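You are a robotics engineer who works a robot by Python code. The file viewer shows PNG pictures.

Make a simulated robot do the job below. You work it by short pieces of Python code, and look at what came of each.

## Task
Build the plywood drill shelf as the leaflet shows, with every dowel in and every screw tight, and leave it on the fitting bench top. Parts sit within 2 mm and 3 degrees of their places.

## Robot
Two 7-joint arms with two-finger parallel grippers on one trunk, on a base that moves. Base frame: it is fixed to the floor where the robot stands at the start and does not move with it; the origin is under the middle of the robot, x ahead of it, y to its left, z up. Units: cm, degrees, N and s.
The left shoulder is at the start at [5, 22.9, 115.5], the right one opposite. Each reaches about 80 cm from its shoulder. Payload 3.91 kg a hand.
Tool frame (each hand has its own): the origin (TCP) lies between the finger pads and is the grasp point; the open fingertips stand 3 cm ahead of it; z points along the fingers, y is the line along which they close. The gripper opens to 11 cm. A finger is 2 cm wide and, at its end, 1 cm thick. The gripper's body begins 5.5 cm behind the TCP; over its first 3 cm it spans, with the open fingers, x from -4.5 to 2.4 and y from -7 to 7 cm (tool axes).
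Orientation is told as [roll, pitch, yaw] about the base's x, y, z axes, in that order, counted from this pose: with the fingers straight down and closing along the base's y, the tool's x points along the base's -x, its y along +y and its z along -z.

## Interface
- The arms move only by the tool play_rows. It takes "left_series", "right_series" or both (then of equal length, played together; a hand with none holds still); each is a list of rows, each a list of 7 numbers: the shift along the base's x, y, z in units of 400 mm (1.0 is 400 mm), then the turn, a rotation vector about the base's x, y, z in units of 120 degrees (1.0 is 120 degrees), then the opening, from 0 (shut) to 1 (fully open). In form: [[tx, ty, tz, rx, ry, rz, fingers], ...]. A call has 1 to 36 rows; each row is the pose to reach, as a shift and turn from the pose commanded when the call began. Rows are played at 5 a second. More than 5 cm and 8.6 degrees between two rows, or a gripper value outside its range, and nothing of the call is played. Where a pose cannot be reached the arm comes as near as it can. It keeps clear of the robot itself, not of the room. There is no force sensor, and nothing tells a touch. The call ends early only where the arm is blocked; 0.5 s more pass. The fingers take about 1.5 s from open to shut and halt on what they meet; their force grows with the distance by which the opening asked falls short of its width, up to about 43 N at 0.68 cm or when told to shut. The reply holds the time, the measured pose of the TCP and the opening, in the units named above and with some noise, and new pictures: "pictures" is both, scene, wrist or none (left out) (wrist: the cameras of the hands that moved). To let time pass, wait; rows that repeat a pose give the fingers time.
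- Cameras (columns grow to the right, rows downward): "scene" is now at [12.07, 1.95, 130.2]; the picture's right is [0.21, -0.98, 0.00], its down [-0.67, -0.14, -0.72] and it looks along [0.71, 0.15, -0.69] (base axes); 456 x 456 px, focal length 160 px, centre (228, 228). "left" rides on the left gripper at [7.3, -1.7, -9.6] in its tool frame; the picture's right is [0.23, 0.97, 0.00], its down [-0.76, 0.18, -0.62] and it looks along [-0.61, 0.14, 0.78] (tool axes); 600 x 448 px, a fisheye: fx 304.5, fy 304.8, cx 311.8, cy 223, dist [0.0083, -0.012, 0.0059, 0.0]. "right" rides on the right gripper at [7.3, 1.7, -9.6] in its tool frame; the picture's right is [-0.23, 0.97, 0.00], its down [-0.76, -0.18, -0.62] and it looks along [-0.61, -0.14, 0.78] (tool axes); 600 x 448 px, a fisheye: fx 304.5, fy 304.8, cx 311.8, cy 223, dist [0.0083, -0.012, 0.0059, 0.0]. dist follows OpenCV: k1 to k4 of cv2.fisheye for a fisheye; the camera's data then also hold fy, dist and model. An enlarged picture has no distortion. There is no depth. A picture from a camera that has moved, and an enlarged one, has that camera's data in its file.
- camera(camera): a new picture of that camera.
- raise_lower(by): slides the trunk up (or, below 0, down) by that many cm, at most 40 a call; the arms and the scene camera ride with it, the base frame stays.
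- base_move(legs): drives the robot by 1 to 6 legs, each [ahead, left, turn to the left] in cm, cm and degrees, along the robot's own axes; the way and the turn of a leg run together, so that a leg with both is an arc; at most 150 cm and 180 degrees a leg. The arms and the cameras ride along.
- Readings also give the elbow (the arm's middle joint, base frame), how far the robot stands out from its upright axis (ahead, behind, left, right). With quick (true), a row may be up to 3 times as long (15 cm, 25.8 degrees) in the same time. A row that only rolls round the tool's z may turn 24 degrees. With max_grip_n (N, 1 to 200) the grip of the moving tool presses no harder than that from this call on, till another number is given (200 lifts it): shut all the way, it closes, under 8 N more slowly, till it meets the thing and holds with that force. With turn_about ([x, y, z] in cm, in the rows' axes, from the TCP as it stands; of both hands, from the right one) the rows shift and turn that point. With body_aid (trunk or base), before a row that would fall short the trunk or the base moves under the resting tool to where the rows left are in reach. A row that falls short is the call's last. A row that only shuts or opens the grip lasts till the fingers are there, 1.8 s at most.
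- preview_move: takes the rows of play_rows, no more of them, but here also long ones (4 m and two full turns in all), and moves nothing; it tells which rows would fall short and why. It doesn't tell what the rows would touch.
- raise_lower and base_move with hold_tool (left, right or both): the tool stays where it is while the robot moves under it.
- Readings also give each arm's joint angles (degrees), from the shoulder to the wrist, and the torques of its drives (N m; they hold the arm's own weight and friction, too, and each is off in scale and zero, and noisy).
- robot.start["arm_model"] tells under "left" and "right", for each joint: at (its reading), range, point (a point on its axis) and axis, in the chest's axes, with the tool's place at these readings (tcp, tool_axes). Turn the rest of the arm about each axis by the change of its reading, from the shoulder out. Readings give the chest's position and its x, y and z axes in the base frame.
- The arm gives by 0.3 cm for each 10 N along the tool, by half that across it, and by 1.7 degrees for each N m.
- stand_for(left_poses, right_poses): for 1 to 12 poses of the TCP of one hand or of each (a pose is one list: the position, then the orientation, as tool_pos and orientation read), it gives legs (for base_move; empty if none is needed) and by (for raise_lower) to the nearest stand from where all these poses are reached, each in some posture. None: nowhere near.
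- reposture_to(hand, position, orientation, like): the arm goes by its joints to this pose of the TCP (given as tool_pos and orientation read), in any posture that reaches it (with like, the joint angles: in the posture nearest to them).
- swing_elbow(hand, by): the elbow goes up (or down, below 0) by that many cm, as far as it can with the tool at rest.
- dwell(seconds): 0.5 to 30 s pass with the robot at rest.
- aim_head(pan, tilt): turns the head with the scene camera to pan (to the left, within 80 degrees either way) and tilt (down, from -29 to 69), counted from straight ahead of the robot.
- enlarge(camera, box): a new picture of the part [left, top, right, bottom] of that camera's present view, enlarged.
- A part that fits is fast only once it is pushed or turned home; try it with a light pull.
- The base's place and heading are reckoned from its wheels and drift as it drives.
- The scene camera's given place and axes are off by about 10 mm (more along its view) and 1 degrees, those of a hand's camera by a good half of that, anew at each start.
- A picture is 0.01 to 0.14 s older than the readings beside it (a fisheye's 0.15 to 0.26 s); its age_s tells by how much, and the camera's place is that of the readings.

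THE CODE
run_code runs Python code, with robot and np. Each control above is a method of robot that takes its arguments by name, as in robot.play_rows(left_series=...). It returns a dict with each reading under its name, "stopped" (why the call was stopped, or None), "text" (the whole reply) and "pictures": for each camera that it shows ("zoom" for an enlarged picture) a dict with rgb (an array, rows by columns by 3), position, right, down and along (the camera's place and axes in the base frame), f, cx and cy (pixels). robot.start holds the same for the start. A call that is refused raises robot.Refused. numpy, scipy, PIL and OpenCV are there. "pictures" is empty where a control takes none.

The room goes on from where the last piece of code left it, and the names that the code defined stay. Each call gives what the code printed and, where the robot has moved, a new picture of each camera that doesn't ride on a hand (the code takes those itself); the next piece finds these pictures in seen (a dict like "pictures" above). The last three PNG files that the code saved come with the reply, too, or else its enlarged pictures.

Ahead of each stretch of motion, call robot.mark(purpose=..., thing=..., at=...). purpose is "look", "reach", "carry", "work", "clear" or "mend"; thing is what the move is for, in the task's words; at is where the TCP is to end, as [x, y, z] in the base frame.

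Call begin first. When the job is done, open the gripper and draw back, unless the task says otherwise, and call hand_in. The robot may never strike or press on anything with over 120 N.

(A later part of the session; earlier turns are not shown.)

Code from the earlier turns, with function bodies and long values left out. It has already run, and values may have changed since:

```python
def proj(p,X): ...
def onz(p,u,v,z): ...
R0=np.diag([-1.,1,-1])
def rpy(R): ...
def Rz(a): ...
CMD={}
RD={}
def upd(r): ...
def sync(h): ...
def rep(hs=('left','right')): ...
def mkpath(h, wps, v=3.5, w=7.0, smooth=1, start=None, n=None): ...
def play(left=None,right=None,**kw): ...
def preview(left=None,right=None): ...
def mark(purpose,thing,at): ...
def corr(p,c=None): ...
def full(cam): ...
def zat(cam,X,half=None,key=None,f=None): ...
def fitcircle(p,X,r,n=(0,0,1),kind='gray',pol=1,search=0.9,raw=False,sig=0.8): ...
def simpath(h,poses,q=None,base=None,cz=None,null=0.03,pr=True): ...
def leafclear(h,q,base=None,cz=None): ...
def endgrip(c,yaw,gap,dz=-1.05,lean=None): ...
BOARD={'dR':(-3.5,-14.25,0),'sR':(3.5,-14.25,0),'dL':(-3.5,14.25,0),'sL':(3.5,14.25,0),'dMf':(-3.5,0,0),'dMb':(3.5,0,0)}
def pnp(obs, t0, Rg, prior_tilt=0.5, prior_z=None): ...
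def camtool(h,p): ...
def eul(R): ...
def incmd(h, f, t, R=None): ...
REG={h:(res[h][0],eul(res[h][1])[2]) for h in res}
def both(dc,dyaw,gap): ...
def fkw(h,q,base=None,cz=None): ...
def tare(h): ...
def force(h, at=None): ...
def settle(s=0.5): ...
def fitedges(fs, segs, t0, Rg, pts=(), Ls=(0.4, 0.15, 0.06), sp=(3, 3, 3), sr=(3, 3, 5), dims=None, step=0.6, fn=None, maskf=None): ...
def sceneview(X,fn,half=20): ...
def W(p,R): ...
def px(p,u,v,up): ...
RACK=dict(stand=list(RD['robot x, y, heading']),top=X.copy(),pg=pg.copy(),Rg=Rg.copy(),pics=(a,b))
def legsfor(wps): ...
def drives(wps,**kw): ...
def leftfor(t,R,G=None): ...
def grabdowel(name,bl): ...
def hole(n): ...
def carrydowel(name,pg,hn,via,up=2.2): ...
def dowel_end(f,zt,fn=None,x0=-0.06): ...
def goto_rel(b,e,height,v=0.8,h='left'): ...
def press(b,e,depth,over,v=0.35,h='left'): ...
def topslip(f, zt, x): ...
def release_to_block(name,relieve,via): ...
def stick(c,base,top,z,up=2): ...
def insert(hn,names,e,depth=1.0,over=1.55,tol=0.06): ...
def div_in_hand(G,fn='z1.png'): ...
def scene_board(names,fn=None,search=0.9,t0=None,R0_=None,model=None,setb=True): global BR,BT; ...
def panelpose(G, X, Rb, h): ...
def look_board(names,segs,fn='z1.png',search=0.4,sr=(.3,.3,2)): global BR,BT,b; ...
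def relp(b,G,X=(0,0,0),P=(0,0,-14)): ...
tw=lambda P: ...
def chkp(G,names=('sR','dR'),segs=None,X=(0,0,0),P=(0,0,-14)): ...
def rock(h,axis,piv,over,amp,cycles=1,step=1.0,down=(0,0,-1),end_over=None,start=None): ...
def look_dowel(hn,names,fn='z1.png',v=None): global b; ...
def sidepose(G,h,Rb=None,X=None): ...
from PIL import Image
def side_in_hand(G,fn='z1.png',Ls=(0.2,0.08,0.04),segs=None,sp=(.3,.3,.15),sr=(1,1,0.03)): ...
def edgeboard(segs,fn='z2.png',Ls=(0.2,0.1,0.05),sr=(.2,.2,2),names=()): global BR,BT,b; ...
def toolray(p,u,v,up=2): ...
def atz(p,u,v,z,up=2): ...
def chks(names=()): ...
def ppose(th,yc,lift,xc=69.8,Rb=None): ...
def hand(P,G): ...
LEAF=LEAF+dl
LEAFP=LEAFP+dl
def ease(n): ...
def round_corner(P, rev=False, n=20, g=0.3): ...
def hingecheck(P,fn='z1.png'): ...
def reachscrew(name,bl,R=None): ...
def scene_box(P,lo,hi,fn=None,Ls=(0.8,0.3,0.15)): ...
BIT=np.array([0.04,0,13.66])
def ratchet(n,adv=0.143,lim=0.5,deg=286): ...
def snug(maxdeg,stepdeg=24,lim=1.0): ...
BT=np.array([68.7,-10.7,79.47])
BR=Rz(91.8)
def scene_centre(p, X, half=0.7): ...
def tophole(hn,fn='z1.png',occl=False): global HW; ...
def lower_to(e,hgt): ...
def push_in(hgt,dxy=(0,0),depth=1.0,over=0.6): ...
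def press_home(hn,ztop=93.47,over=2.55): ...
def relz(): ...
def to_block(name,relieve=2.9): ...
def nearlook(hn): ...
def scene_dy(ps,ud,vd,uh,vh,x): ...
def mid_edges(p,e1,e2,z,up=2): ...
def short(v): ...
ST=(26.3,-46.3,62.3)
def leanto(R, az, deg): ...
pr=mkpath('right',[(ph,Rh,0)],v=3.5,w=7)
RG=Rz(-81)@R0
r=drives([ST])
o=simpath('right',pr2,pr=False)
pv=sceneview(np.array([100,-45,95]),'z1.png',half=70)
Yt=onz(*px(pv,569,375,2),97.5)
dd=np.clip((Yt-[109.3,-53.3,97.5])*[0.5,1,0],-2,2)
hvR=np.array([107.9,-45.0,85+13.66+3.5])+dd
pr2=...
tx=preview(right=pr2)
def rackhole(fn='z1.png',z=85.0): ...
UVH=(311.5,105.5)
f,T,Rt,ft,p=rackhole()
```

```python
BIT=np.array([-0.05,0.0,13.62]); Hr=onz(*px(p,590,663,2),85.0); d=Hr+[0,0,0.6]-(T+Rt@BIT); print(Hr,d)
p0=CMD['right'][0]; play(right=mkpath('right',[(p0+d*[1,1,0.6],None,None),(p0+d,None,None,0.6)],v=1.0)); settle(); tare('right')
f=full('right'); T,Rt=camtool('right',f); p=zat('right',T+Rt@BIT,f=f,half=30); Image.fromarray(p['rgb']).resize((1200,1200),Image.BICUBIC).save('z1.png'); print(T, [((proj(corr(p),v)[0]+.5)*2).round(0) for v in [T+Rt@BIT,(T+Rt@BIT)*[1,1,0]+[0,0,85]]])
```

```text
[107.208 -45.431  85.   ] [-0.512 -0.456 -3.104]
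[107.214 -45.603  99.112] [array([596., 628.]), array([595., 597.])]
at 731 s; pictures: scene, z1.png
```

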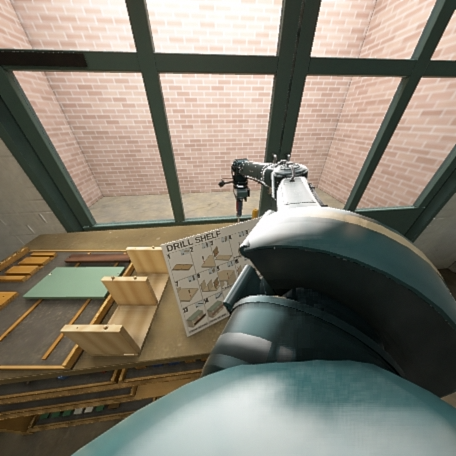

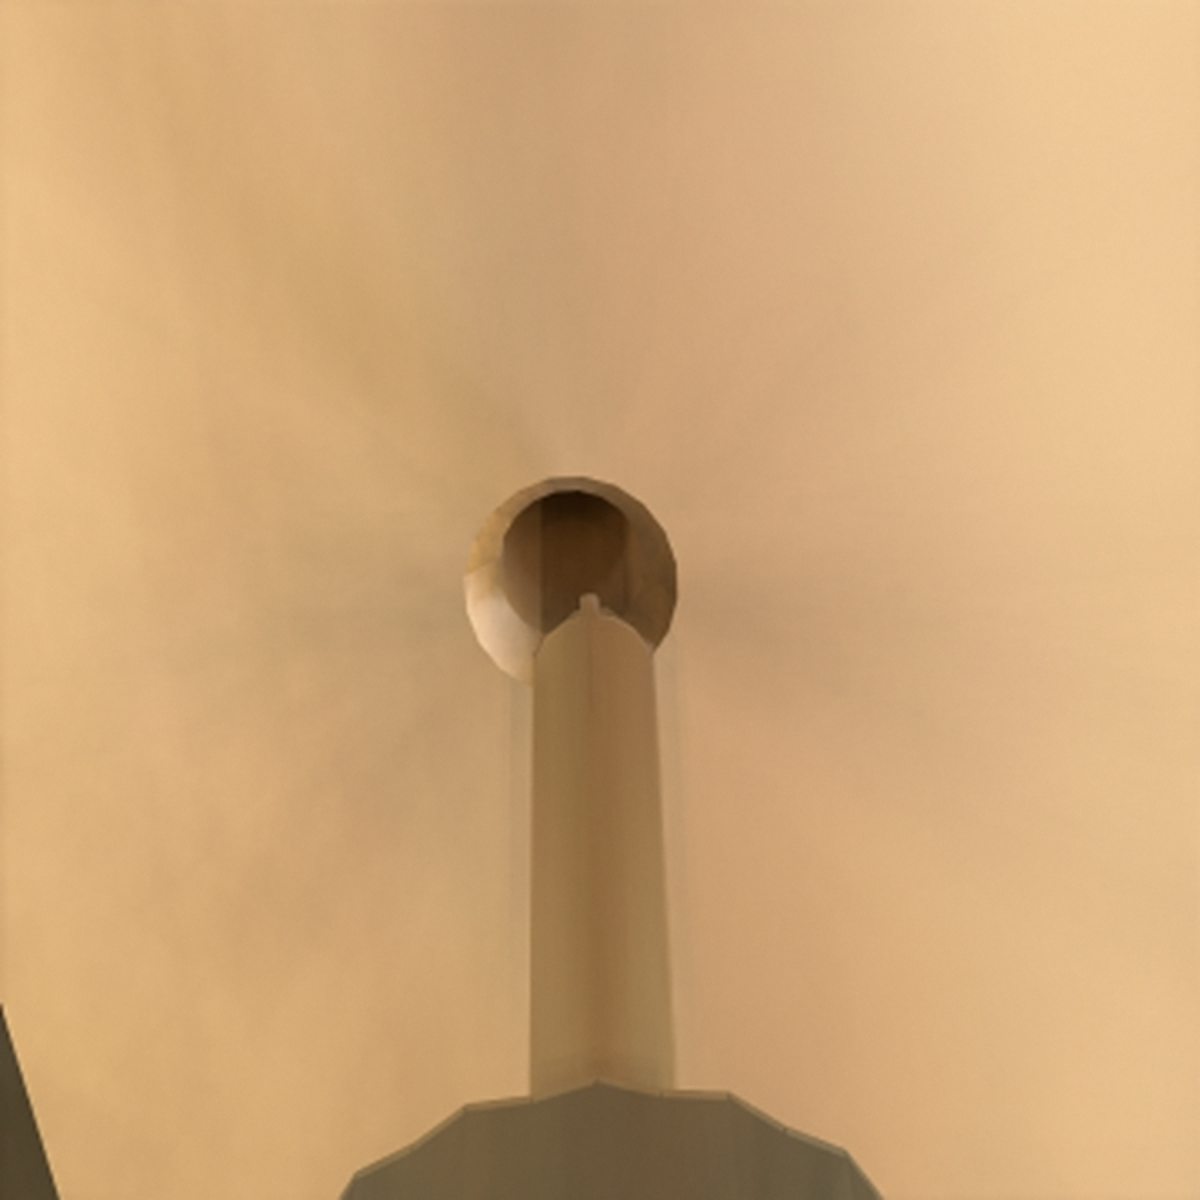

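```python
Hr=onz(*px(p,571,583,2),85.0); d=(Hr-(T+Rt@BIT))*[1,1,0]; print(d); p0=CMD['right'][0]; dz=92.35-T[2]
play(right=mkpath('right',[(p0+d+[0,0,-0.6],None,None,0.3),(p0+d+[0,0,-2.0],None,None,0.6),(p0+d+[0,0,dz+0.6],None,None,1.2),(p0+d+[0,0,dz],None,None,0.4)])); settle(); rep(('right',)); print(force('right',BIT))
f=full('right'); Image.fromarray(np.hstack([f['rgb'],RACK['grip'][3]['rgb']])).save('z1.png'); T,Rt=camtool('right',f); p=zat('right',T+Rt@[0,0,6.5],f=f); Image.fromarray(np.hstack([p['rgb'],RACK['grip'][4]['rgb']])).save('z2.png'); print('leaf',leafclear('right',np.array(RD['right_joint angles'])))
```

```text
[-0.118  0.074 -0.   ]
t 733.5 stopped None base [26.04, -46.74, 63.8] chest z 119.39
right [107.05 -45.39  92.44] [0.2, 0.0, -81.1] w 2.67 err [0.17 0.11 0.15] [ 0.03 -0.2  -0.1 ] 
    q [88.7, 75.0, -111.8, 40.0, -72.4, 75.0, -72.7] elbow [80.0, -56.6, 118.62]
[-0.153  0.216  1.401]
leaf 11.542616452159772
at 734 s; pictures: scene, z1.png, z2.png
```

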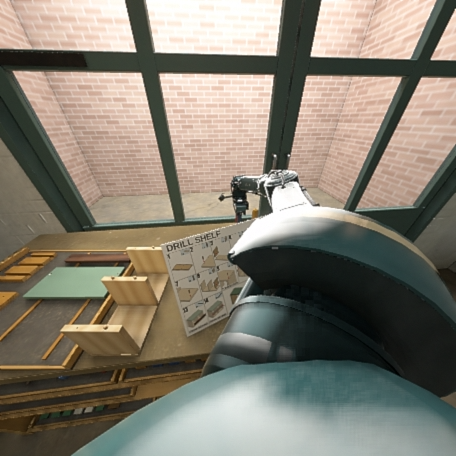

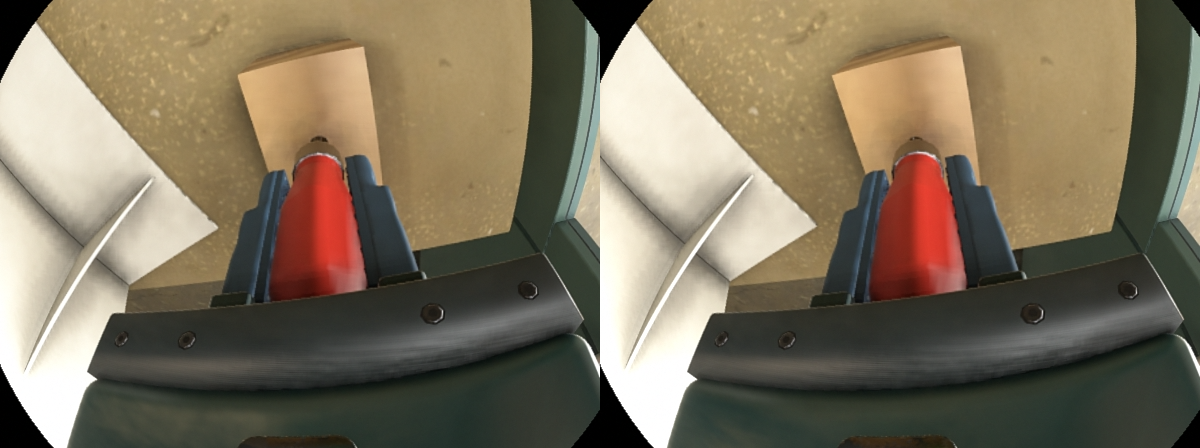

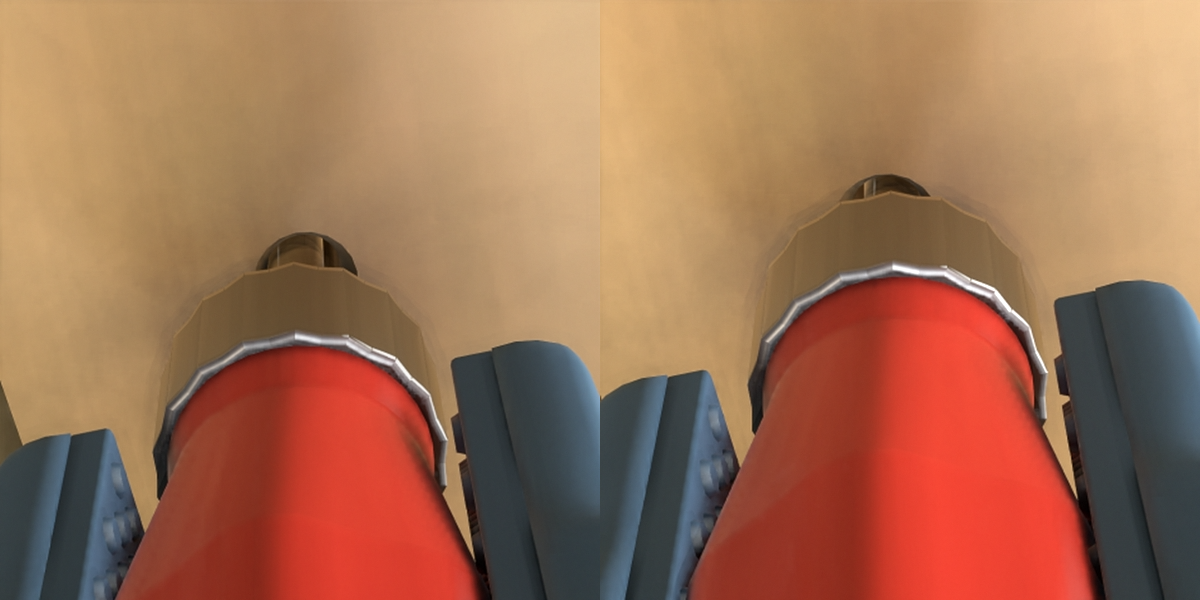

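```python
p0,Rc,_=CMD['right']; RACK2=dict(stand=list(RD['robot x, y, heading']),grip=[p0+[0,0,-0.15],Rc],hole=Hr)
mark('clear','screwdriver',p0+[0,0,11])
play(right=mkpath('right',[(p0+[0,0,-0.15],None,0,0.3),(None,None,0.25),(None,None,0.4),(p0+[0,0,10.5],None,0.42,2.5)]))
f=full('right'); Image.fromarray(f['rgb']).save('z1.png'); RACK2['above']=f
TC=np.array([76.6,17.8,81.0]); TY=2.0; PC_=np.array([68.7,-10.7,95.0]); PY=91.8
for base,cz,ln in [((20.2,1,8),113,10),((20.2,1,8),116,10),((21,-3,10),113,10)]:
    print('====',base,cz,ln)
    seq=[(TC+[0,0,6],TY),(TC,TY),(TC+[-2,-3,17],TY+10),((TC+PC_)/2+[0,0,12],45),(PC_+[0,0,4],PY),(PC_,PY)]
    gs=[endgrip(c,y,-0.55,lean=ln) for c,y in seq]
    oL=simpath('left',[g['left'] for g in gs],q=[88,48,-84,98,104,-97,-135],base=base,cz=cz); oR=simpath('right',[g['right'] for g in gs],q=[96,20,-94,94,-71,80,81],base=base,cz=cz)
```

```text
==== (20.2, 1, 8) 113 10
left [76.9 27.3 89.7] [  82.   17.  -80.   40.   91.  -96. -162.] e 0.00 0.0 elbow [ 51.  36. 109.]
left [76.9 27.3 83.7] [  75.   14.  -76.   35.   85.  -92. -166.] e 0.00 0.0 elbow [ 51.  34. 106.]
left [ 73.3  24.2 100.7] [  88.   25.  -73.   62.   95. -105. -136.] e 0.00 0.0 elbow [ 49.  40. 113.]
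left [ 66.4  10.7 102.7] [ 90.  23. -76.  89.  98. -93. -75.] e 0.00 0.0 elbow [ 50.  39. 114.]
left [ 59.2 -10.3 101.7] [ 98.  -8. -84.  87.  89. -85.  -0.] e 0.00 0.0 elbow [ 53.  23. 117.]
left [ 59.2 -10.3  97.7] [ 94.  -7. -88.  88.  85. -81.   1.] e 0.00 0.0 elbow [ 53.  23. 115.]
right [77.6  8.3 89.7] [ 86.  -0. -94.  37. -76.  86.  43.] e 0.00 0.0 elbow [ 59. -14. 111.]
right [77.6  8.3 83.7] [ 80.  -3. -93.  31. -80.  82.  39.] e 0.00 0.0 elbow [ 58. -13. 107.]
right [ 77.2   5.7 100.7] [ 97.   4. -91.  42. -72.  98.  36.] e 0.00 0.0 elbow [ 59. -17. 117.]
right [ 79.8  -2.7 102.7] [ 99.   7. -94.  34. -74. 107.  -7.] e 0.00 0.0 elbow [ 59. -18. 118.]
right [ 78.2  -9.7 101.7] [ 103.   21. -100.   59.  -78.  105.  -46.] e 0.00 0.0 elbow [ 58. -26. 119.]
right [78.2 -9.7 97.7] [ 100.   22. -103.   60.  -79.  100.  -46.] e 0.00 0.0 elbow [ 59. -26. 117.]
==== (20.2, 1, 8) 116 10
left [76.9 27.3 89.7] [  79.   16.  -80.   38.   89.  -93. -164.] e 0.00 0.0 elbow [ 51.  35. 111.]
left [76.9 27.3 83.7] [  73.   12.  -75.   29.   83.  -89. -170.] e 0.00 0.0 elbow [ 51.  33. 108.]
left [ 73.3  24.2 100.7] [  85.   25.  -73.   63.   92. -102. -137.] e 0.00 0.0 elbow [ 49.  40. 114.]
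left [ 66.4  10.7 102.7] [ 86.  23. -76.  90.  94. -92. -75.] e 0.00 0.0 elbow [ 49.  39. 115.]
left [ 59.2 -10.3 101.7] [ 93.  -8. -85.  88.  84. -84.   0.] e 0.00 0.0 elbow [ 53.  23. 118.]
left [ 59.2 -10.3  97.7] [ 90.  -7. -89.  88.  81. -81.   1.] e 0.00 0.0 elbow [ 53.  23. 116.]
right [77.6  8.3 89.7] [ 83.  -2. -94.  35. -77.  84.  42.] e 0.00 0.0 elbow [ 58. -14. 112.]
right [77.6  8.3 83.7] [ 77.  -6. -92.  24. -81.  80.  35.] e 0.00 0.0 elbow [ 57. -11. 109.]
right [ 77.2   5.7 100.7] [ 94.   4. -91.  43. -74.  95.  37.] e 0.00 0.0 elbow [ 59. -17. 118.]
right [ 79.8  -2.7 102.7] [ 97.   8. -94.  37. -76. 104.  -6.] e 0.00 0.0 elbow [ 59. -19. 119.]
right [ 78.2  -9.7 101.7] [ 100.   22. -100.   60.  -80.  102.  -46.] e 0.00 0.0 elbow [ 59. -26. 121.]
right [78.2 -9.7 97.7] [  96.   22. -102.   61.  -81.   98.  -45.] e 0.00 0.0 elbow [ 59. -26. 119.]
==== (21, -3, 10) 113 10
left [76.9 27.3 89.7] [  82.   17.  -80.   36.   90.  -97. -168.] e 0.00 0.0 elbow [ 50.  33. 109.]
left [76.9 27.3 83.7] [  76.   14.  -75.   30.   84.  -92. -172.] e 0.00 0.5 elbow [ 50.  31. 106.]
left [ 73.3  24.2 100.7] [  88.   26.  -73.   60.   94. -106. -141.] e 0.00 0.0 elbow [ 48.  37. 113.]
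left [ 66.4  10.7 102.7] [ 90.  27. -75.  91.  98. -94. -79.] e 0.00 0.0 elbow [ 48.  37. 113.]
left [ 59.2 -10.3 101.7] [ 98.  -2. -84.  94.  89. -85.  -0.] e 0.00 0.0 elbow [ 53.  23. 117.]
left [ 59.2 -10.3  97.7] [ 94.  -2. -88.  95.  86. -81.   1.] e 0.00 0.0 elbow [ 53.  23. 115.]
right [77.6  8.3 89.7] [ 86.  -4. -94.  34. -76.  85.  46.] e 0.00 0.0 elbow [ 59. -15. 111.]
right [77.6  8.3 83.7] [ 80.  -7. -93.  27. -80.  82.  41.] e 0.00 0.0 elbow [ 58. -14. 107.]
right [ 77.2   5.7 100.7] [ 96.   1. -90.  40. -73.  97.  39.] e 0.00 0.0 elbow [ 60. -18. 116.]
right [ 79.8  -2.7 102.7] [ 99.   5. -94.  36. -74. 106.  -2.] e 0.00 0.0 elbow [ 60. -20. 118.]
right [ 78.2  -9.7 101.7] [ 103.   20. -100.   60.  -77.  104.  -41.] e 0.00 0.0 elbow [ 60. -28. 119.]
right [78.2 -9.7 97.7] [ 100.   20. -102.   62.  -77.  100.  -41.] e 0.00 0.0 elbow [ 60. -28. 118.]
at 736 s; pictures: scene, z1.png
```

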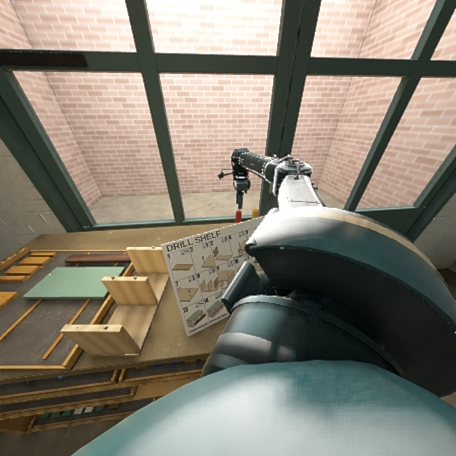

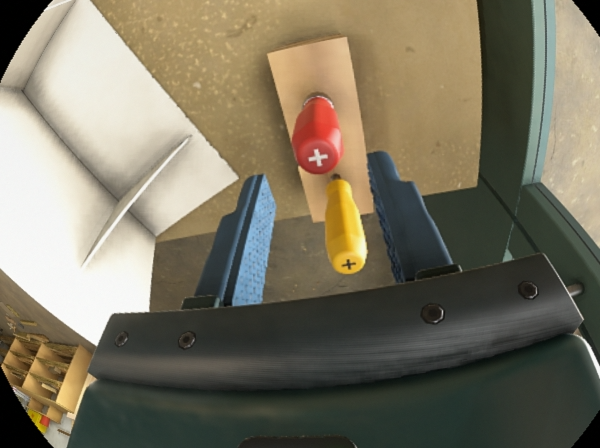

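```python
ST2=(19.6,3.5,7.5); LEAN=9
seq=[(TC+[0,0,6],TY),(TC,TY),(TC+[-2,-3,17],TY+10),((TC+PC_)/2+[0,0,12],45),(PC_+[0,0,4],PY),(PC_,PY)]
gs=[endgrip(c,y,-0.55) for c,y in seq]
oL=simpath('left',[g['left'] for g in gs],q=[88,48,-84,98,104,-97,-135],base=ST2,cz=113); oR=simpath('right',[g['right'] for g in gs],q=[96,20,-94,94,-71,80,81],base=ST2,cz=113)
pk,Rk=W(np.array([44,-22,-5.0]),Rz(-165)@R0); print(pk,rpy(Rk))
p0,Rc,_=CMD['right']
pr=mkpath('right',[(np.array([96,-39,112.5]),leanto(Rz(-84)@R0,-5,8),0.6),(pk,leanto(Rk,20,8),1.0)],v=4.3,w=7)
o=simpath('right',pr[::2]); print([round(float(np.linalg.norm(LEAFP-(x[0]+x[1]@[0,0,3]),axis=1).min()),1) for x in pr]); print(preview(right=pr))
qh=o[-1][0]; legs,tr=legsfor([ST2]); print([np.round(fkw('right',qh,b_,119.4)[0]).tolist() for b_ in tr[::3]],[round(float((50.6-0.146*b_[1]-b_[0])*.99),1) for b_ in tr[::2]])
```

```text
left [76.9 27.3 89.7] [  82.   16.  -80.   42.   90.  -95. -160.] e 0.00 0.0 elbow [ 50.  37. 109.]
left [76.9 27.3 83.7] [  75.   13.  -76.   36.   84.  -91. -163.] e 0.00 0.0 elbow [ 50.  36. 106.]
left [ 73.2  24.2 100.7] [  88.   23.  -74.   62.   94. -103. -134.] e 0.00 0.0 elbow [ 49.  41. 113.]
left [ 66.4  10.7 102.7] [ 91.  19. -76.  87.  96. -93. -73.] e 0.00 0.0 elbow [ 50.  39. 114.]
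left [ 59.2 -10.4 101.7] [ 98. -13. -84.  80.  88. -86.  -2.] e 0.00 0.0 elbow [ 52.  22. 117.]
left [ 59.2 -10.4  97.7] [ 94. -12. -88.  81.  85. -83.  -1.] e 0.00 0.0 elbow [ 52.  22. 115.]
right [77.5  8.3 89.7] [ 87.   4. -94.  42. -76.  85.  43.] e 0.00 0.0 elbow [ 58. -15. 111.]
right [77.5  8.3 83.7] [ 80.   1. -94.  36. -80.  81.  40.] e 0.00 0.0 elbow [ 58. -13. 108.]
right [ 77.2   5.6 100.7] [ 97.   8. -91.  46. -72.  97.  36.] e 0.00 0.0 elbow [ 58. -17. 117.]
right [ 79.8  -2.7 102.7] [100.  10. -95.  37. -74. 106.  -9.] e 0.00 0.0 elbow [ 58. -18. 118.]
right [ 78.2  -9.8 101.7] [ 102.   23. -100.   58.  -79.  104.  -50.] e 0.00 0.0 elbow [ 57. -25. 119.]
right [78.2 -9.8 97.7] [  99.   24. -102.   60.  -79.  100.  -49.] e 0.00 0.0 elbow [ 58. -25. 117.]
[ 65.206 -16.974 114.39 ] [   0.     0.  -101.2]
right [105.5 -44.7 104.1] [ 99.  80. -93.  50. -93.  94. -65.] e 0.00 0.0 elbow [ 79. -59. 120.]
right [ 99.8 -41.3 109.1] [ 97.  86. -81.  73. -99. 102. -47.] e 0.00 0.0 elbow [ 78. -62. 120.]
right [ 93.8 -37.4 112.6] [ 95.  85. -73.  88. -98. 109. -31.] e 0.00 0.0 elbow [ 78. -62. 120.]
right [ 87.1 -32.6 113. ] [ 95.  81. -72.  99. -94. 110. -12.] e 0.00 0.0 elbow [ 79. -60. 121.]
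right [ 80.4 -27.8 113.5] [ 98.  74. -76. 106. -89. 111.   7.] e 0.00 0.0 elbow [ 80. -56. 121.]
right [ 73.6 -23.  113.9] [104.  64. -82. 109. -85. 108.  25.] e 0.00 0.0 elbow [ 80. -51. 123.]
right [ 66.9 -18.2 114.3] [109.  52. -89. 108. -81. 104.  40.] e 0.00 0.0 elbow [ 78. -45. 126.]
[19.7, 17.8, 16.2, 15.1, 13.8, 12.2, 10.7, 9.3, 8.1, 7.2, 6.7, 7.5, 10.1, 11.8]
every row is in reach
[[67.0, -18.0, 114.0], [66.0, -18.0, 114.0], [66.0, -17.0, 114.0], [66.0, -17.0, 114.0], [66.0, -16.0, 114.0], [66.0, -15.0, 114.0], [66.0, -15.0, 114.0]] [32.2, 34.2, 35.6, 36.5, 37.0, 36.9, 36.3, 35.1, 33.5, 31.4]
at 736 s; pictures: scene
```

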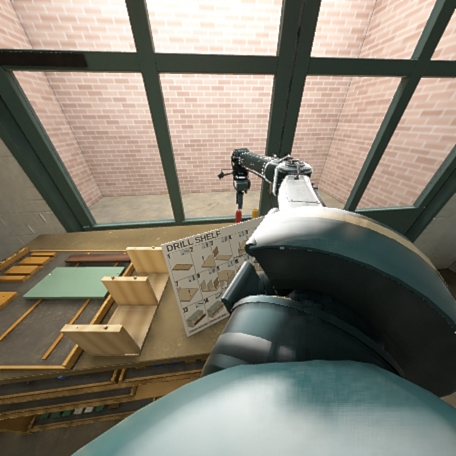

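```python
mark('reach','green top',endgrip(TC,TY,0.35)['right'][0])
play(right=pr); r=drives([ST2]); print(r['stopped'])
upd(robot.raise_lower(by=113-RD['chest position'][2])); sync('left'); sync('right'); upd(robot.aim_head(pan=-8,tilt=40)); rep()
pT=sceneview(np.array([78,16,81]),'z1.png',half=55); pP=sceneview(np.array([68,-11,90]),'z2.png',half=60)
```

```text
stopped in leg 1: the robot was blocked (the scanner: something stands in the base's way); the commanded pose is now the measured one
t 750.8 stopped None base [19.24, 1.87, 8.6] chest z 113.03
left [48.68 19.5  96.65] [0.6, -0.4, -75.3] w 2.21 err [ 0.    0.   -0.05] [0. 0. 0.] 
    q [81.4, 42.2, -75.2, 131.6, 90.6, -100.4, 4.5] elbow [41.24, 48.37, 109.85]
right [ 65.51 -12.75 108.01] [7.1, 4.4, -155.8] w 10.78 err [ 0.06 -0.01 -0.03] [0. 0. 0.] 
    q [119.0, 47.7, -100.7, 107.5, -76.5, 96.5, 43.0] elbow [50.1, -37.98, 123.41]
at 751 s; pictures: scene, z1.png, z2.png
```

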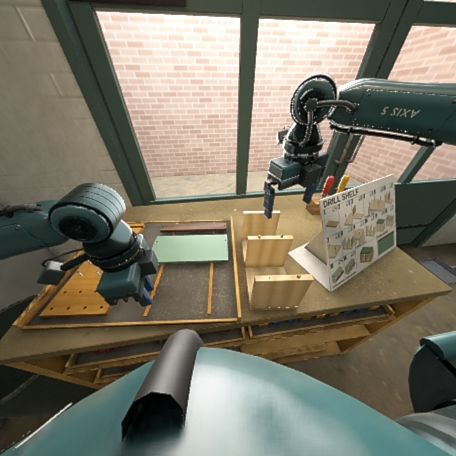

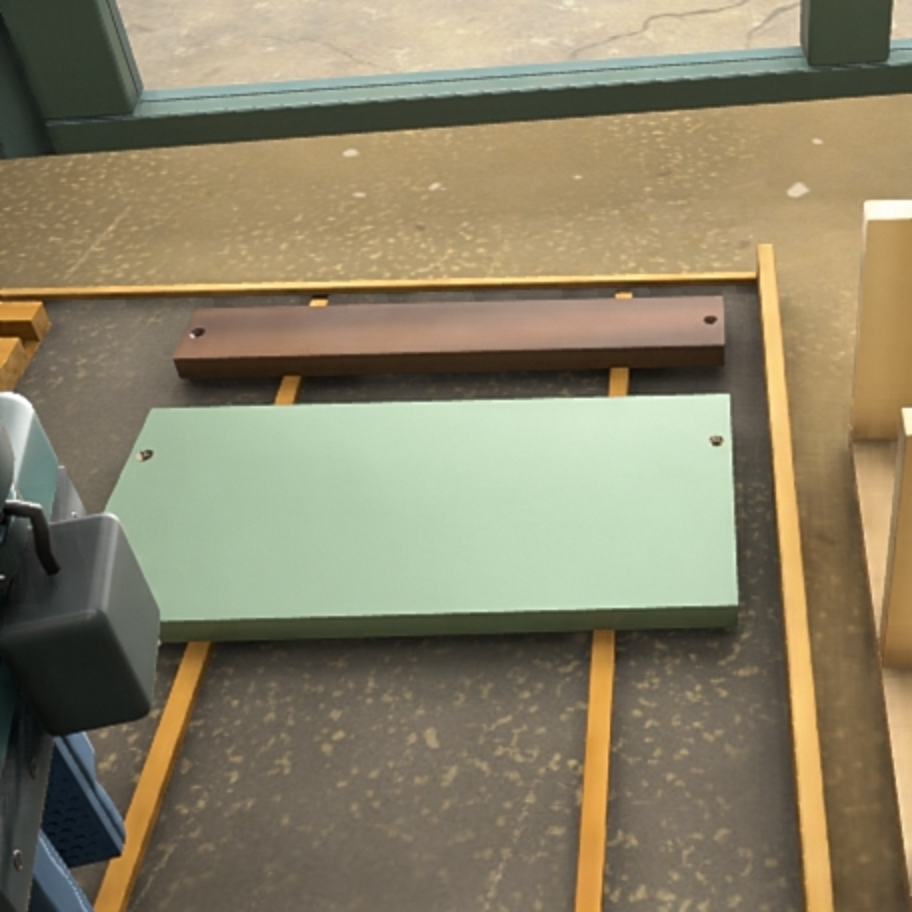

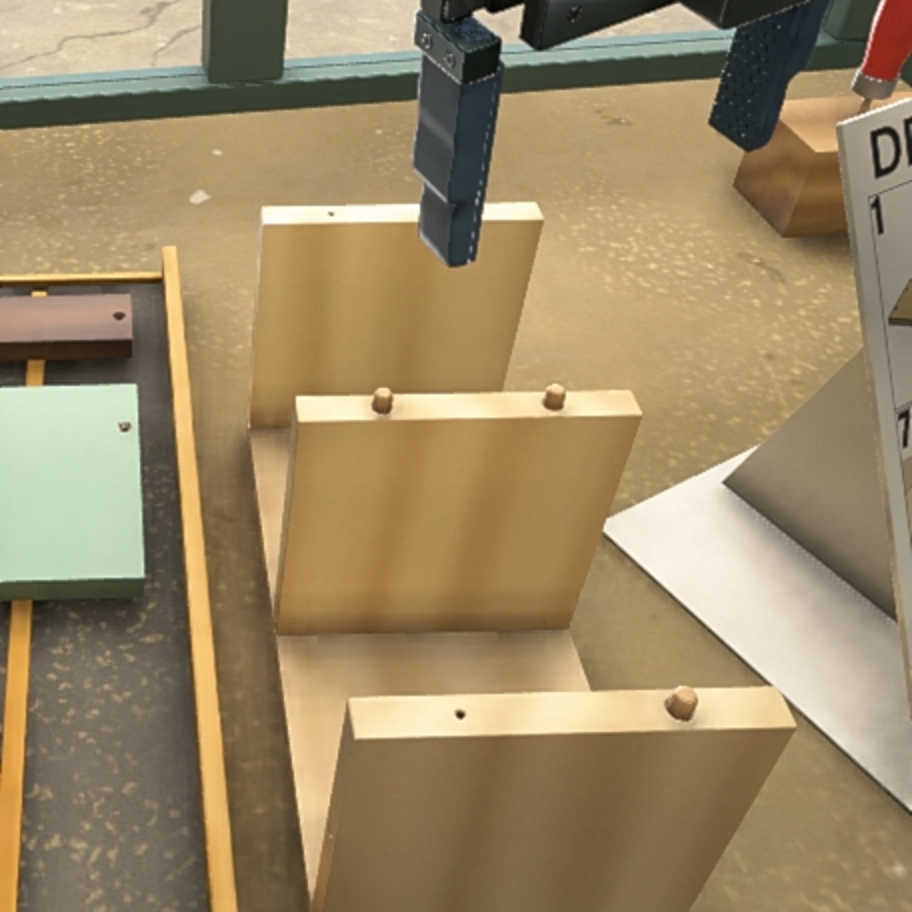

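```python
def manual_pnp(p,cs,t0,Rg,up=2,**kw):
    kw.setdefault('prior_tilt',0.1); kw.setdefault('prior_z',0.05)
    t,R,e=pnp([(p,((u+.5)/up-.5,(v+.5)/up-.5),X,0.05) for u,v,X in cs],np.array(t0,float),Rg,**kw); print(t.round(2),eul(R),'res %.3f'%e); return t,R
tT,RT=manual_pnp(pT,[(151,409,(7,15,0)),(729,394,(7,-15,0)),(738,605,(-7,-15,0)),(145,455,(3.5,14.25,0)),(716,440,(3.5,-14.25,0))],TC,Rz(2))
print('rail corners',[onz(*px(pT,u,v,2),81.0).round(2).tolist() for u,v in [(194,309),(723,296),(725,346),(174,360),(197,333),(710,320)]])
print('rail height',stick(pT,(724,364),(725,346),79.5))
tP,RP_=manual_pnp(pP,[(460,714,BOARD['TsL']),(331,213,BOARD['TsR']),(348,699,(7,13.5,14)),(353,739,(7,15,14)),(794,728,(-7,15,14)),(296,397,(7,-0.75,14.1)),(641,415,(-7,0.75,14.1)),(262,207,(7,-15,14)),(543,219,(-7,-13.5,14))],BT,BR)
print('leaflet',onz(*px(pP,837,124,2),104.4),'rim',onz(*px(pT,758,245,2),81.5),onz(*px(pT,810,900,2),81.5))
```

```text
[75.6  17.66 81.01] [ 0.01  -0.011  1.949] res 0.024
rail corners [[90.5, 33.37, 81.0], [91.55, 3.31, 81.0], [87.05, 3.15, 81.0], [86.01, 33.02, 81.0], [88.33, 32.51, 81.0], [89.34, 4.01, 81.0]]
rail height [ 0.   -0.07  1.3 ]
[ 67.74 -10.79  79.38] [-0.069 -0.034 91.444] res 0.081
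leaflet [ 71.297 -23.548 104.4  ] rim [95.889  1.254 81.5  ] [55.241 -0.179 81.5  ]
at 751 s; pictures: none, as the robot has not moved
```

```python
TC,TY=tT*[1,1,0]+[0,0,81.0],eul(RT)[2]; BT,BR=tP*[1,1,0]+[0,0,79.47],Rz(eul(RP_)[2]); dl=np.array([71.3,-23.55,104.4])-LEAF[1]; LEAF=LEAF+dl; LEAFP=LEAFP+dl
g=endgrip(TC+[0,0,5],TY,0.5)
pl=mkpath('left',[(g['left'][0]+[-6,0,4],Rz(25)@g['left'][1],1.0),(g['left'][0],g['left'][1],1.0,2.5)],v=3.5,w=7.5)
pr=mkpath('right',[(g['right'][0]+[-3,-2.5,12],g['right'][1],1.0),(g['right'][0],g['right'][1],1.0,2.5)],v=3.5,w=7.5,n=len(pl))
tx=preview(pl,pr); print(len(pl),tx)
TOPM={'TsL':(3.5,14.25,0),'TsR':(3.5,-14.25,0)}
if 'every row' in tx:
    play(pl,pr); settle(); rep(); fL,fR=full('left'),full('right'); Image.fromarray(np.hstack([fL['rgb'],fR['rgb']])).save('z1.png')
```

```text
15 every row is in reach
t 754.8 stopped None base [19.24, 1.87, 8.6] chest z 113.25
left [75.97 28.56 88.69] [8.9, -9.2, -178.3] w 10.85 err [ 0.13  0.35 -0.04] [ 0.09  0.2  -0.26] 
    q [80.0, 15.2, -76.9, 37.9, 86.8, -95.2, -164.2] elbow [49.1, 36.39, 108.36]
right [76.5   7.06 88.7 ] [-8.8, -9.1, -178.0] w 10.78 err [-0.05 -0.09 -0.03] [-0.2   0.09  0.08] 
    q [88.2, 5.9, -101.2, 45.4, -70.5, 80.9, 44.5] elbow [58.38, -16.12, 111.86]
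at 755 s; pictures: scene, z1.png
```

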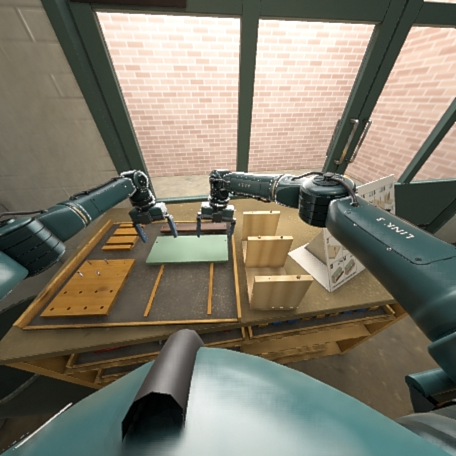

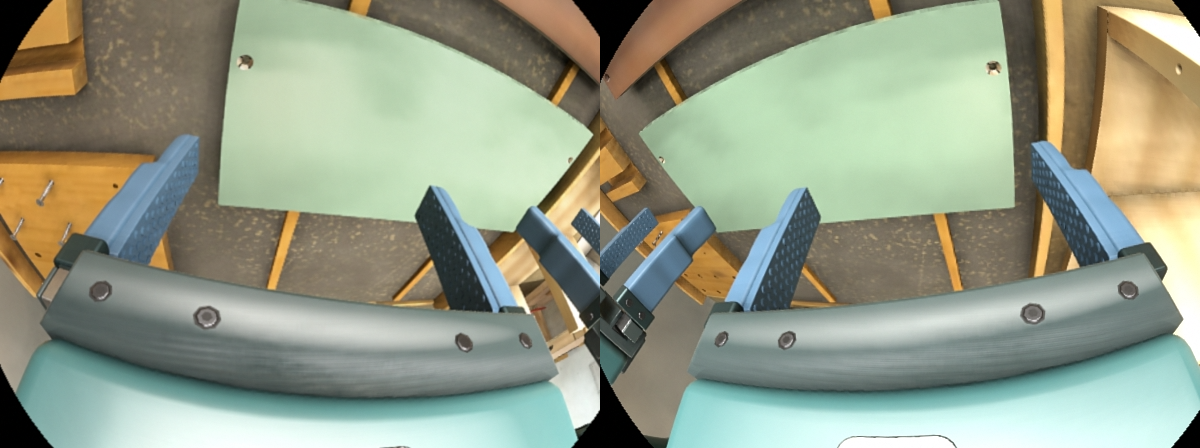

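```python
def topsegs(h):
    s=1 if h=='left' else -1
    return [((-6.8,15*s,0),(6.8,15*s,0)),((-7,14.7*s,0),(-7,3*s,0)),((7,14.7*s,0),(7,-13*s,0)),((-3,-15*s,0),(6.8,-15*s,0)),((-7,-6*s,0),(-7,-10*s,0))]
def seetop(h,t0,Rg,fn=None,Ls=(0.5,0.2,0.08),sr=(1.5,1.5,2),segs=None,f=None):
    f=f or full(h); t,R,i=fitedges([f],{h:segs or topsegs(h)},t0,Rg,Ls=Ls,sr=sr,step=0.6,fn=fn); T,Rt=camtool(h,f); s=1 if h=='left' else -1; w=RD[h+'_width']/2
    print(h,t.round(2),eul(R),'inl %.2f'%i['inl'],list(i['per'].values()),'| outer tip',(R.T@(T+Rt@[0,-s*w,3]-t)).round(2),'inner tip',(R.T@(T+Rt@[0,s*w,3]-t)).round(2)); return t,R,f
for h,fn in(('left','z1.png'),('right','z2.png')):
    t,R,f=seetop(h,TC,Rz(TY),fn,sr=(.3,.3,2)); tc,Rc_=incmd(h,f,t,R); REG[h]=(tc,eul(Rc_)[2]); print('   in commands',tc.round(2),eul(Rc_))
```

```text
left [75.66 17.43 81.04] [0.355 0.186 1.783] inl 0.96 [(21, 0.001), (19, -0.002), (40, 0.001), (16, -0.0), (4, -0.033)] | outer tip [-0.01 15.73  3.67] inner tip [0.23 5.02 5.4 ]
   in commands [75.66 17.37 81.22] [0.262 0.    2.096]
right [75.73 17.58 81.13] [-0.501  0.15   2.107] inl 0.92 [(22, -0.0), (19, 0.006), (42, -0.001), (16, -0.001), (5, 0.087)] | outer tip [ -0.12 -15.38   3.66] inner tip [ 0.15 -4.74  5.36]
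   in commands [75.69 17.64 81.25] [-0.209  0.149  1.996]
at 755 s; pictures: z1.png, z2.png
```

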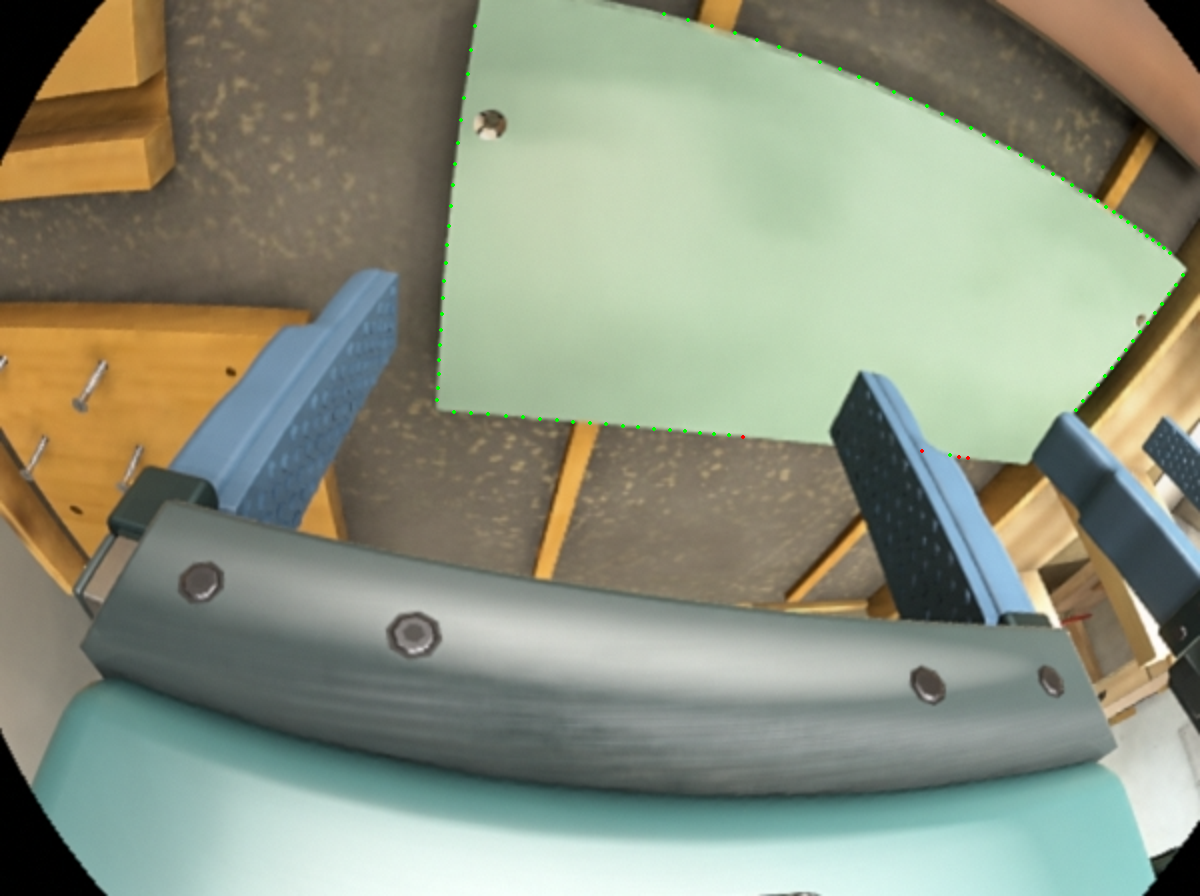

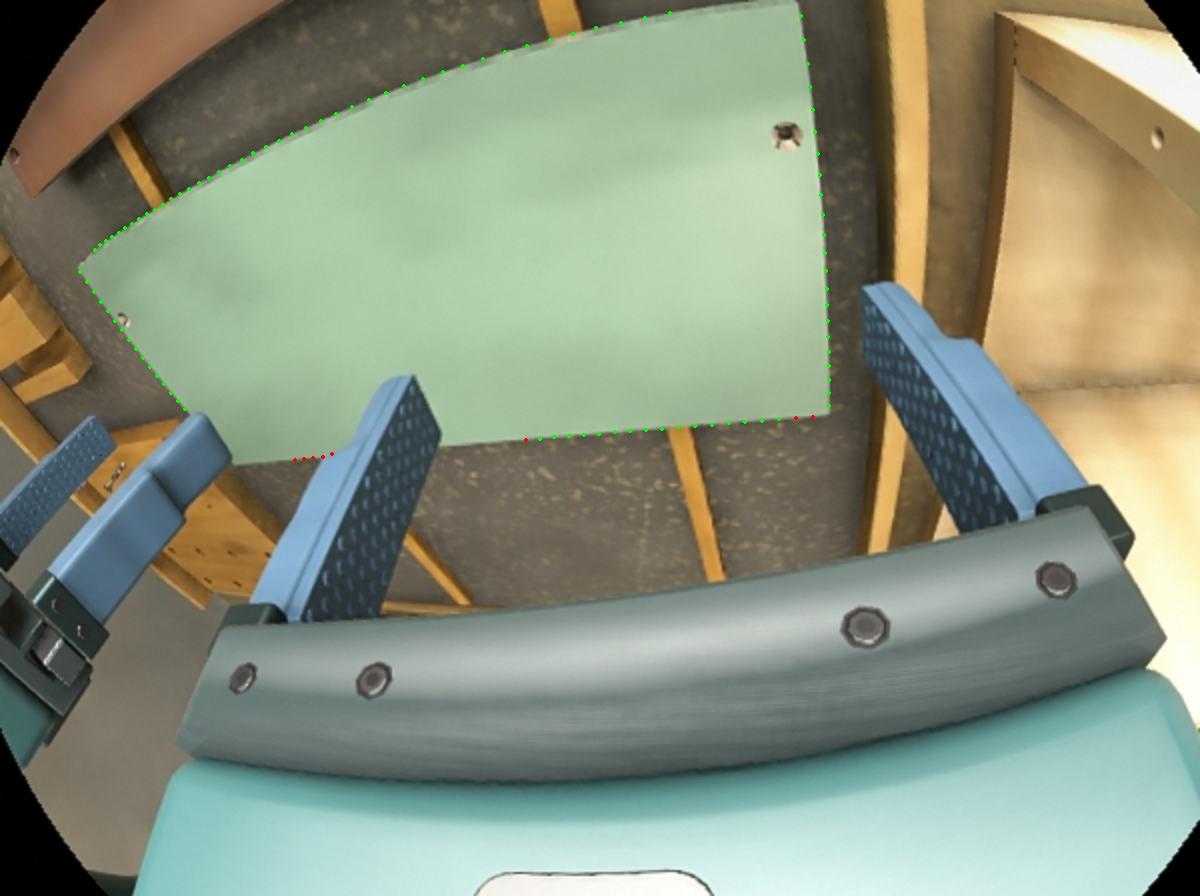

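```python
REG={'left':(np.array([75.68,17.45,81.13]),2.05),'right':(np.array([75.68,17.62,81.15]),2.05)}
g=both([0,0,0],0,0.42); g1=both([0,0,1.5],0,0.42)
play(*[mkpath(h,[g1[h]+[1.5],g[h]+[0.7]]) for h in('left','right')]); settle(); rep(); tare('left'); tare('right')
for h,fn in(('left','z1.png'),('right','z2.png')): t,R,f=seetop(h,TC,Rz(TY),fn,sr=(.3,.3,2),segs=[((-6.8,15*s,0),(-2,15*s,0)) for s in [1 if h=='left' else -1]]+[((1.5,15*s,0),(6,15*s,0)) for s in [1 if h=='left' else -1]]+topsegs(h)[1:4])
```

```text
t 756.9 stopped None base [19.24, 1.87, 8.6] chest z 113.25
left [75.82 28.   83.83] [8.8, -9.2, -178.3] w 10.85 err [-0.08  0.08 -0.03] [ 0.19  0.21 -0.38] 
    q [75.7, 12.8, -76.9, 33.5, 84.9, -90.7, -166.8] elbow [49.18, 35.05, 106.11]
right [76.71  7.26 83.74] [-8.8, -9.1, -178.0] w 10.78 err [ 0.06  0.07 -0.14] [-0.2   0.09 -0.02] 
    q [83.1, 3.5, -102.2, 40.2, -71.9, 77.4, 41.4] elbow [57.84, -15.06, 108.92]
left [75.6  17.61 81.14] [0.155 0.512 1.776] inl 0.99 [(7, -0.007), (7, 0.005), (19, -0.003), (33, 0.001), (8, 0.004)] | outer tip [-0.15 15.34 -1.17] inner tip [0.08 4.63 0.53]
right [75.67 17.63 81.23] [-0.451  0.147  2.154] inl 0.93 [(7, 0.01), (7, -0.007), (19, 0.004), (45, -0.001), (16, -0.003)] | outer tip [ -0.12 -15.25  -1.25] inner tip [ 0.16 -4.61  0.45]
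at 757 s; pictures: scene, z1.png, z2.png
```

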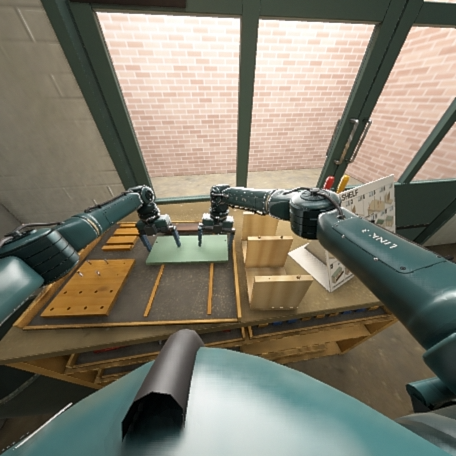

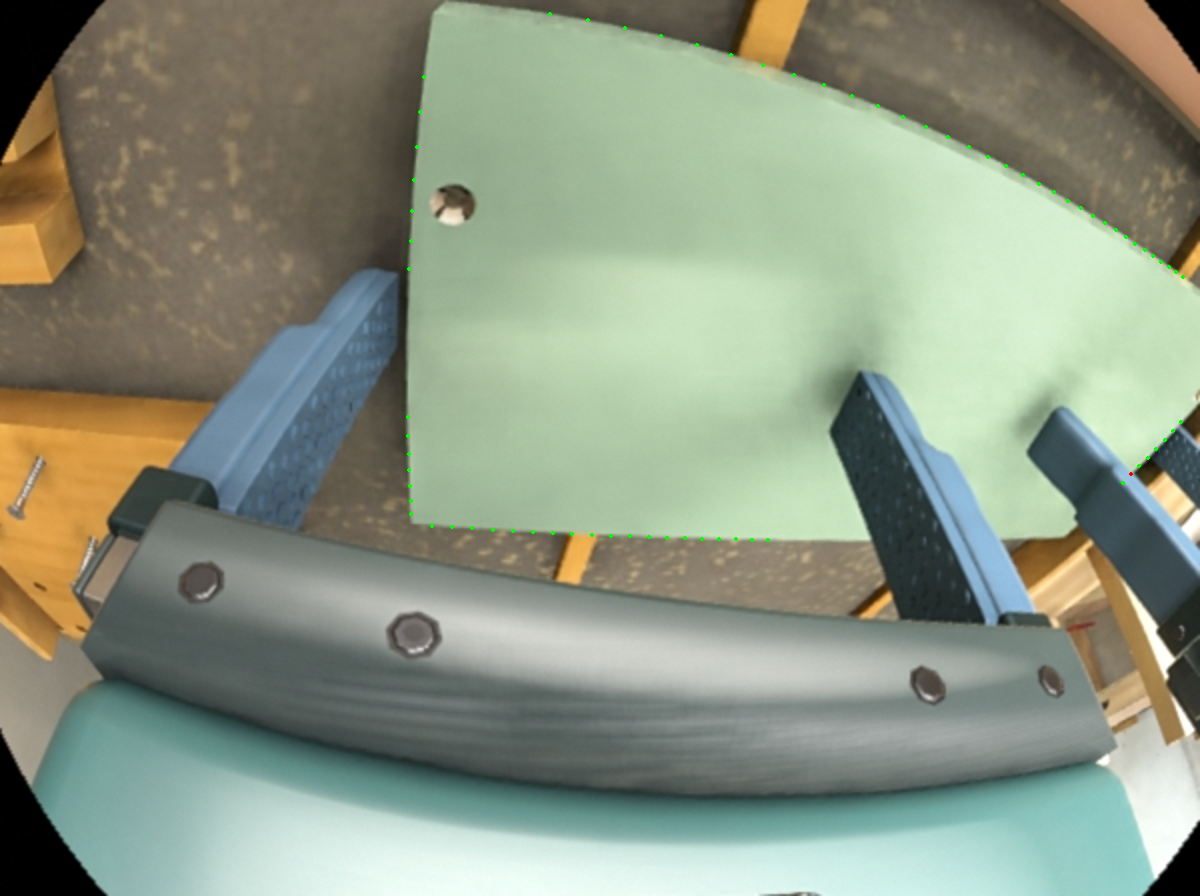

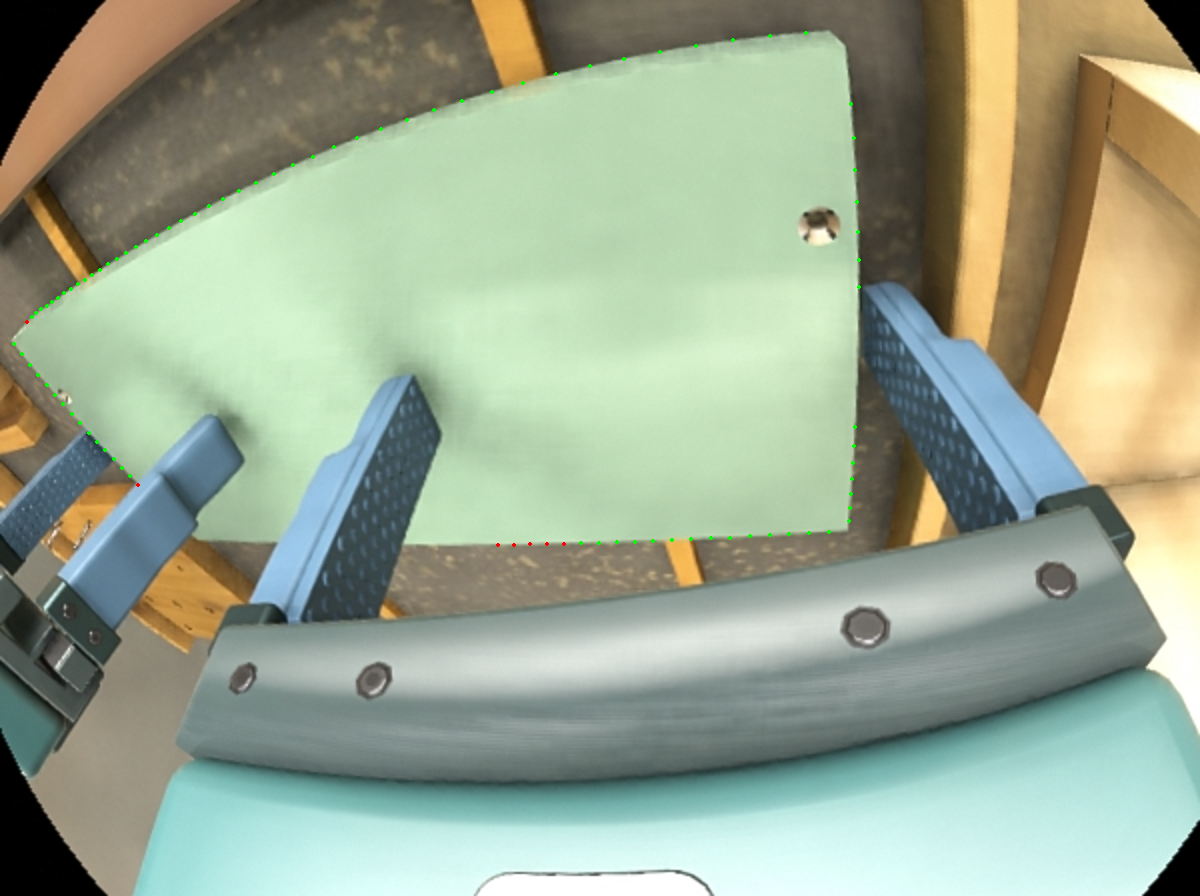

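```python
def topsegs(h):
    s=1 if h=='left' else -1
    return [((-6.8,15*s,0),(-2,15*s,0)),((1.5,15*s,0),(6.5,15*s,0)),((-7,14.7*s,0),(-7,4*s,0)),((7,14.7*s,-1.5),(7,-10*s,-1.5)),((2,-15*s,0),(6.5,-15*s,0))]
tips={}
for h,fn in(('left','z1.png'),('right','z2.png')):
    t,R,f=seetop(h,TC,Rz(TY),None,sr=(.3,.3,2)); T,Rt=camtool(h,f); s=1 if h=='left' else -1; tips[h]=R.T@(T+Rt@[0,-s*RD[h+'_width']/2,3]-t)
for h in REG: REG[h]=(REG[h][0]+Rz(2)@np.array([-tips[h][0]*0.8,0,0]),REG[h][1])
print(REG)
GAP=-0.5; g=both([0,0,0],0,GAP); mark('carry','green top',endgrip(BT+[0,0,15.5],eul(BR)[2],GAP)['right'][0])
play(*[mkpath(h,[g[h]],v=0.25,n=5) for h in('left','right')]); settle(); print(force('left'),force('right'))
g=both([0,0,2.0],0,GAP); play(*[mkpath(h,[g[h]],v=0.6,n=5) for h in('left','right')]); settle(); rep(); print(force('left'),force('right'))
for h,fn in(('left','z1.png'),('right','z2.png')): t,R,f=seetop(h,TC+[0,0,2],Rz(TY),fn)
```

```text
left [75.38 17.62 81.09] [-0.017 -0.022  1.791] inl 1.00 [(8, -0.0), (8, 0.0), (17, 0.0), (38, 0.0)] | outer tip [ 0.07 15.33 -1.07] inner tip [0.32 4.61 0.6 ]
right [75.36 17.58 81.12] [-0.004 -0.017  2.071] inl 1.00 [(8, 0.001), (8, -0.0), (17, -0.0), (41, 0.0), (7, -0.0)] | outer tip [  0.21 -15.22  -1.02] inner tip [ 0.47 -4.56  0.59]
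{'left': (array([75.622, 17.448, 81.13 ]), 2.05), 'right': (array([75.513, 17.614, 81.15 ]), 2.05)}
[  0.338 -10.678  -0.524] [ 2.345 10.616 -0.186]
t 760.4 stopped None base [19.24, 1.87, 8.6] chest z 113.25
left [75.82 27.72 85.59] [8.3, -9.4, -178.0] w 10.99 err [-0.06  0.72 -0.27] [ 0.68  0.42 -0.16] 
    q [77.0, 13.6, -76.3, 36.6, 84.4, -92.8, -164.1] elbow [49.03, 35.54, 106.73]
right [76.58  7.7  85.7 ] [-8.1, -9.0, -178.3] w 10.89 err [ 0.13 -0.4  -0.18] [-0.89 -0.03 -0.21] 
    q [85.0, 3.4, -101.8, 41.3, -71.8, 79.1, 42.9] elbow [57.73, -14.99, 110.12]
[  0.317 -10.188   1.746] [ 2.866 10.969  1.149]
left [75.38 17.59 83.04] [-0.053  0.061  2.044] inl 1.00 [(8, -0.0), (8, -0.0), (17, 0.001), (37, -0.0)] | outer tip [ 0.07 15.01 -1.04] inner tip [0.31 4.13 0.51]
right [75.56 17.72 82.93] [0.005 0.062 2.156] inl 1.00 [(8, 0.001), (8, 0.001), (17, 0.0), (41, 0.0), (7, 0.001)] | outer tip [  0.14 -14.99  -0.98] inner tip [ 0.43 -4.21  0.54]
at 760 s; pictures: scene, z1.png, z2.png
```

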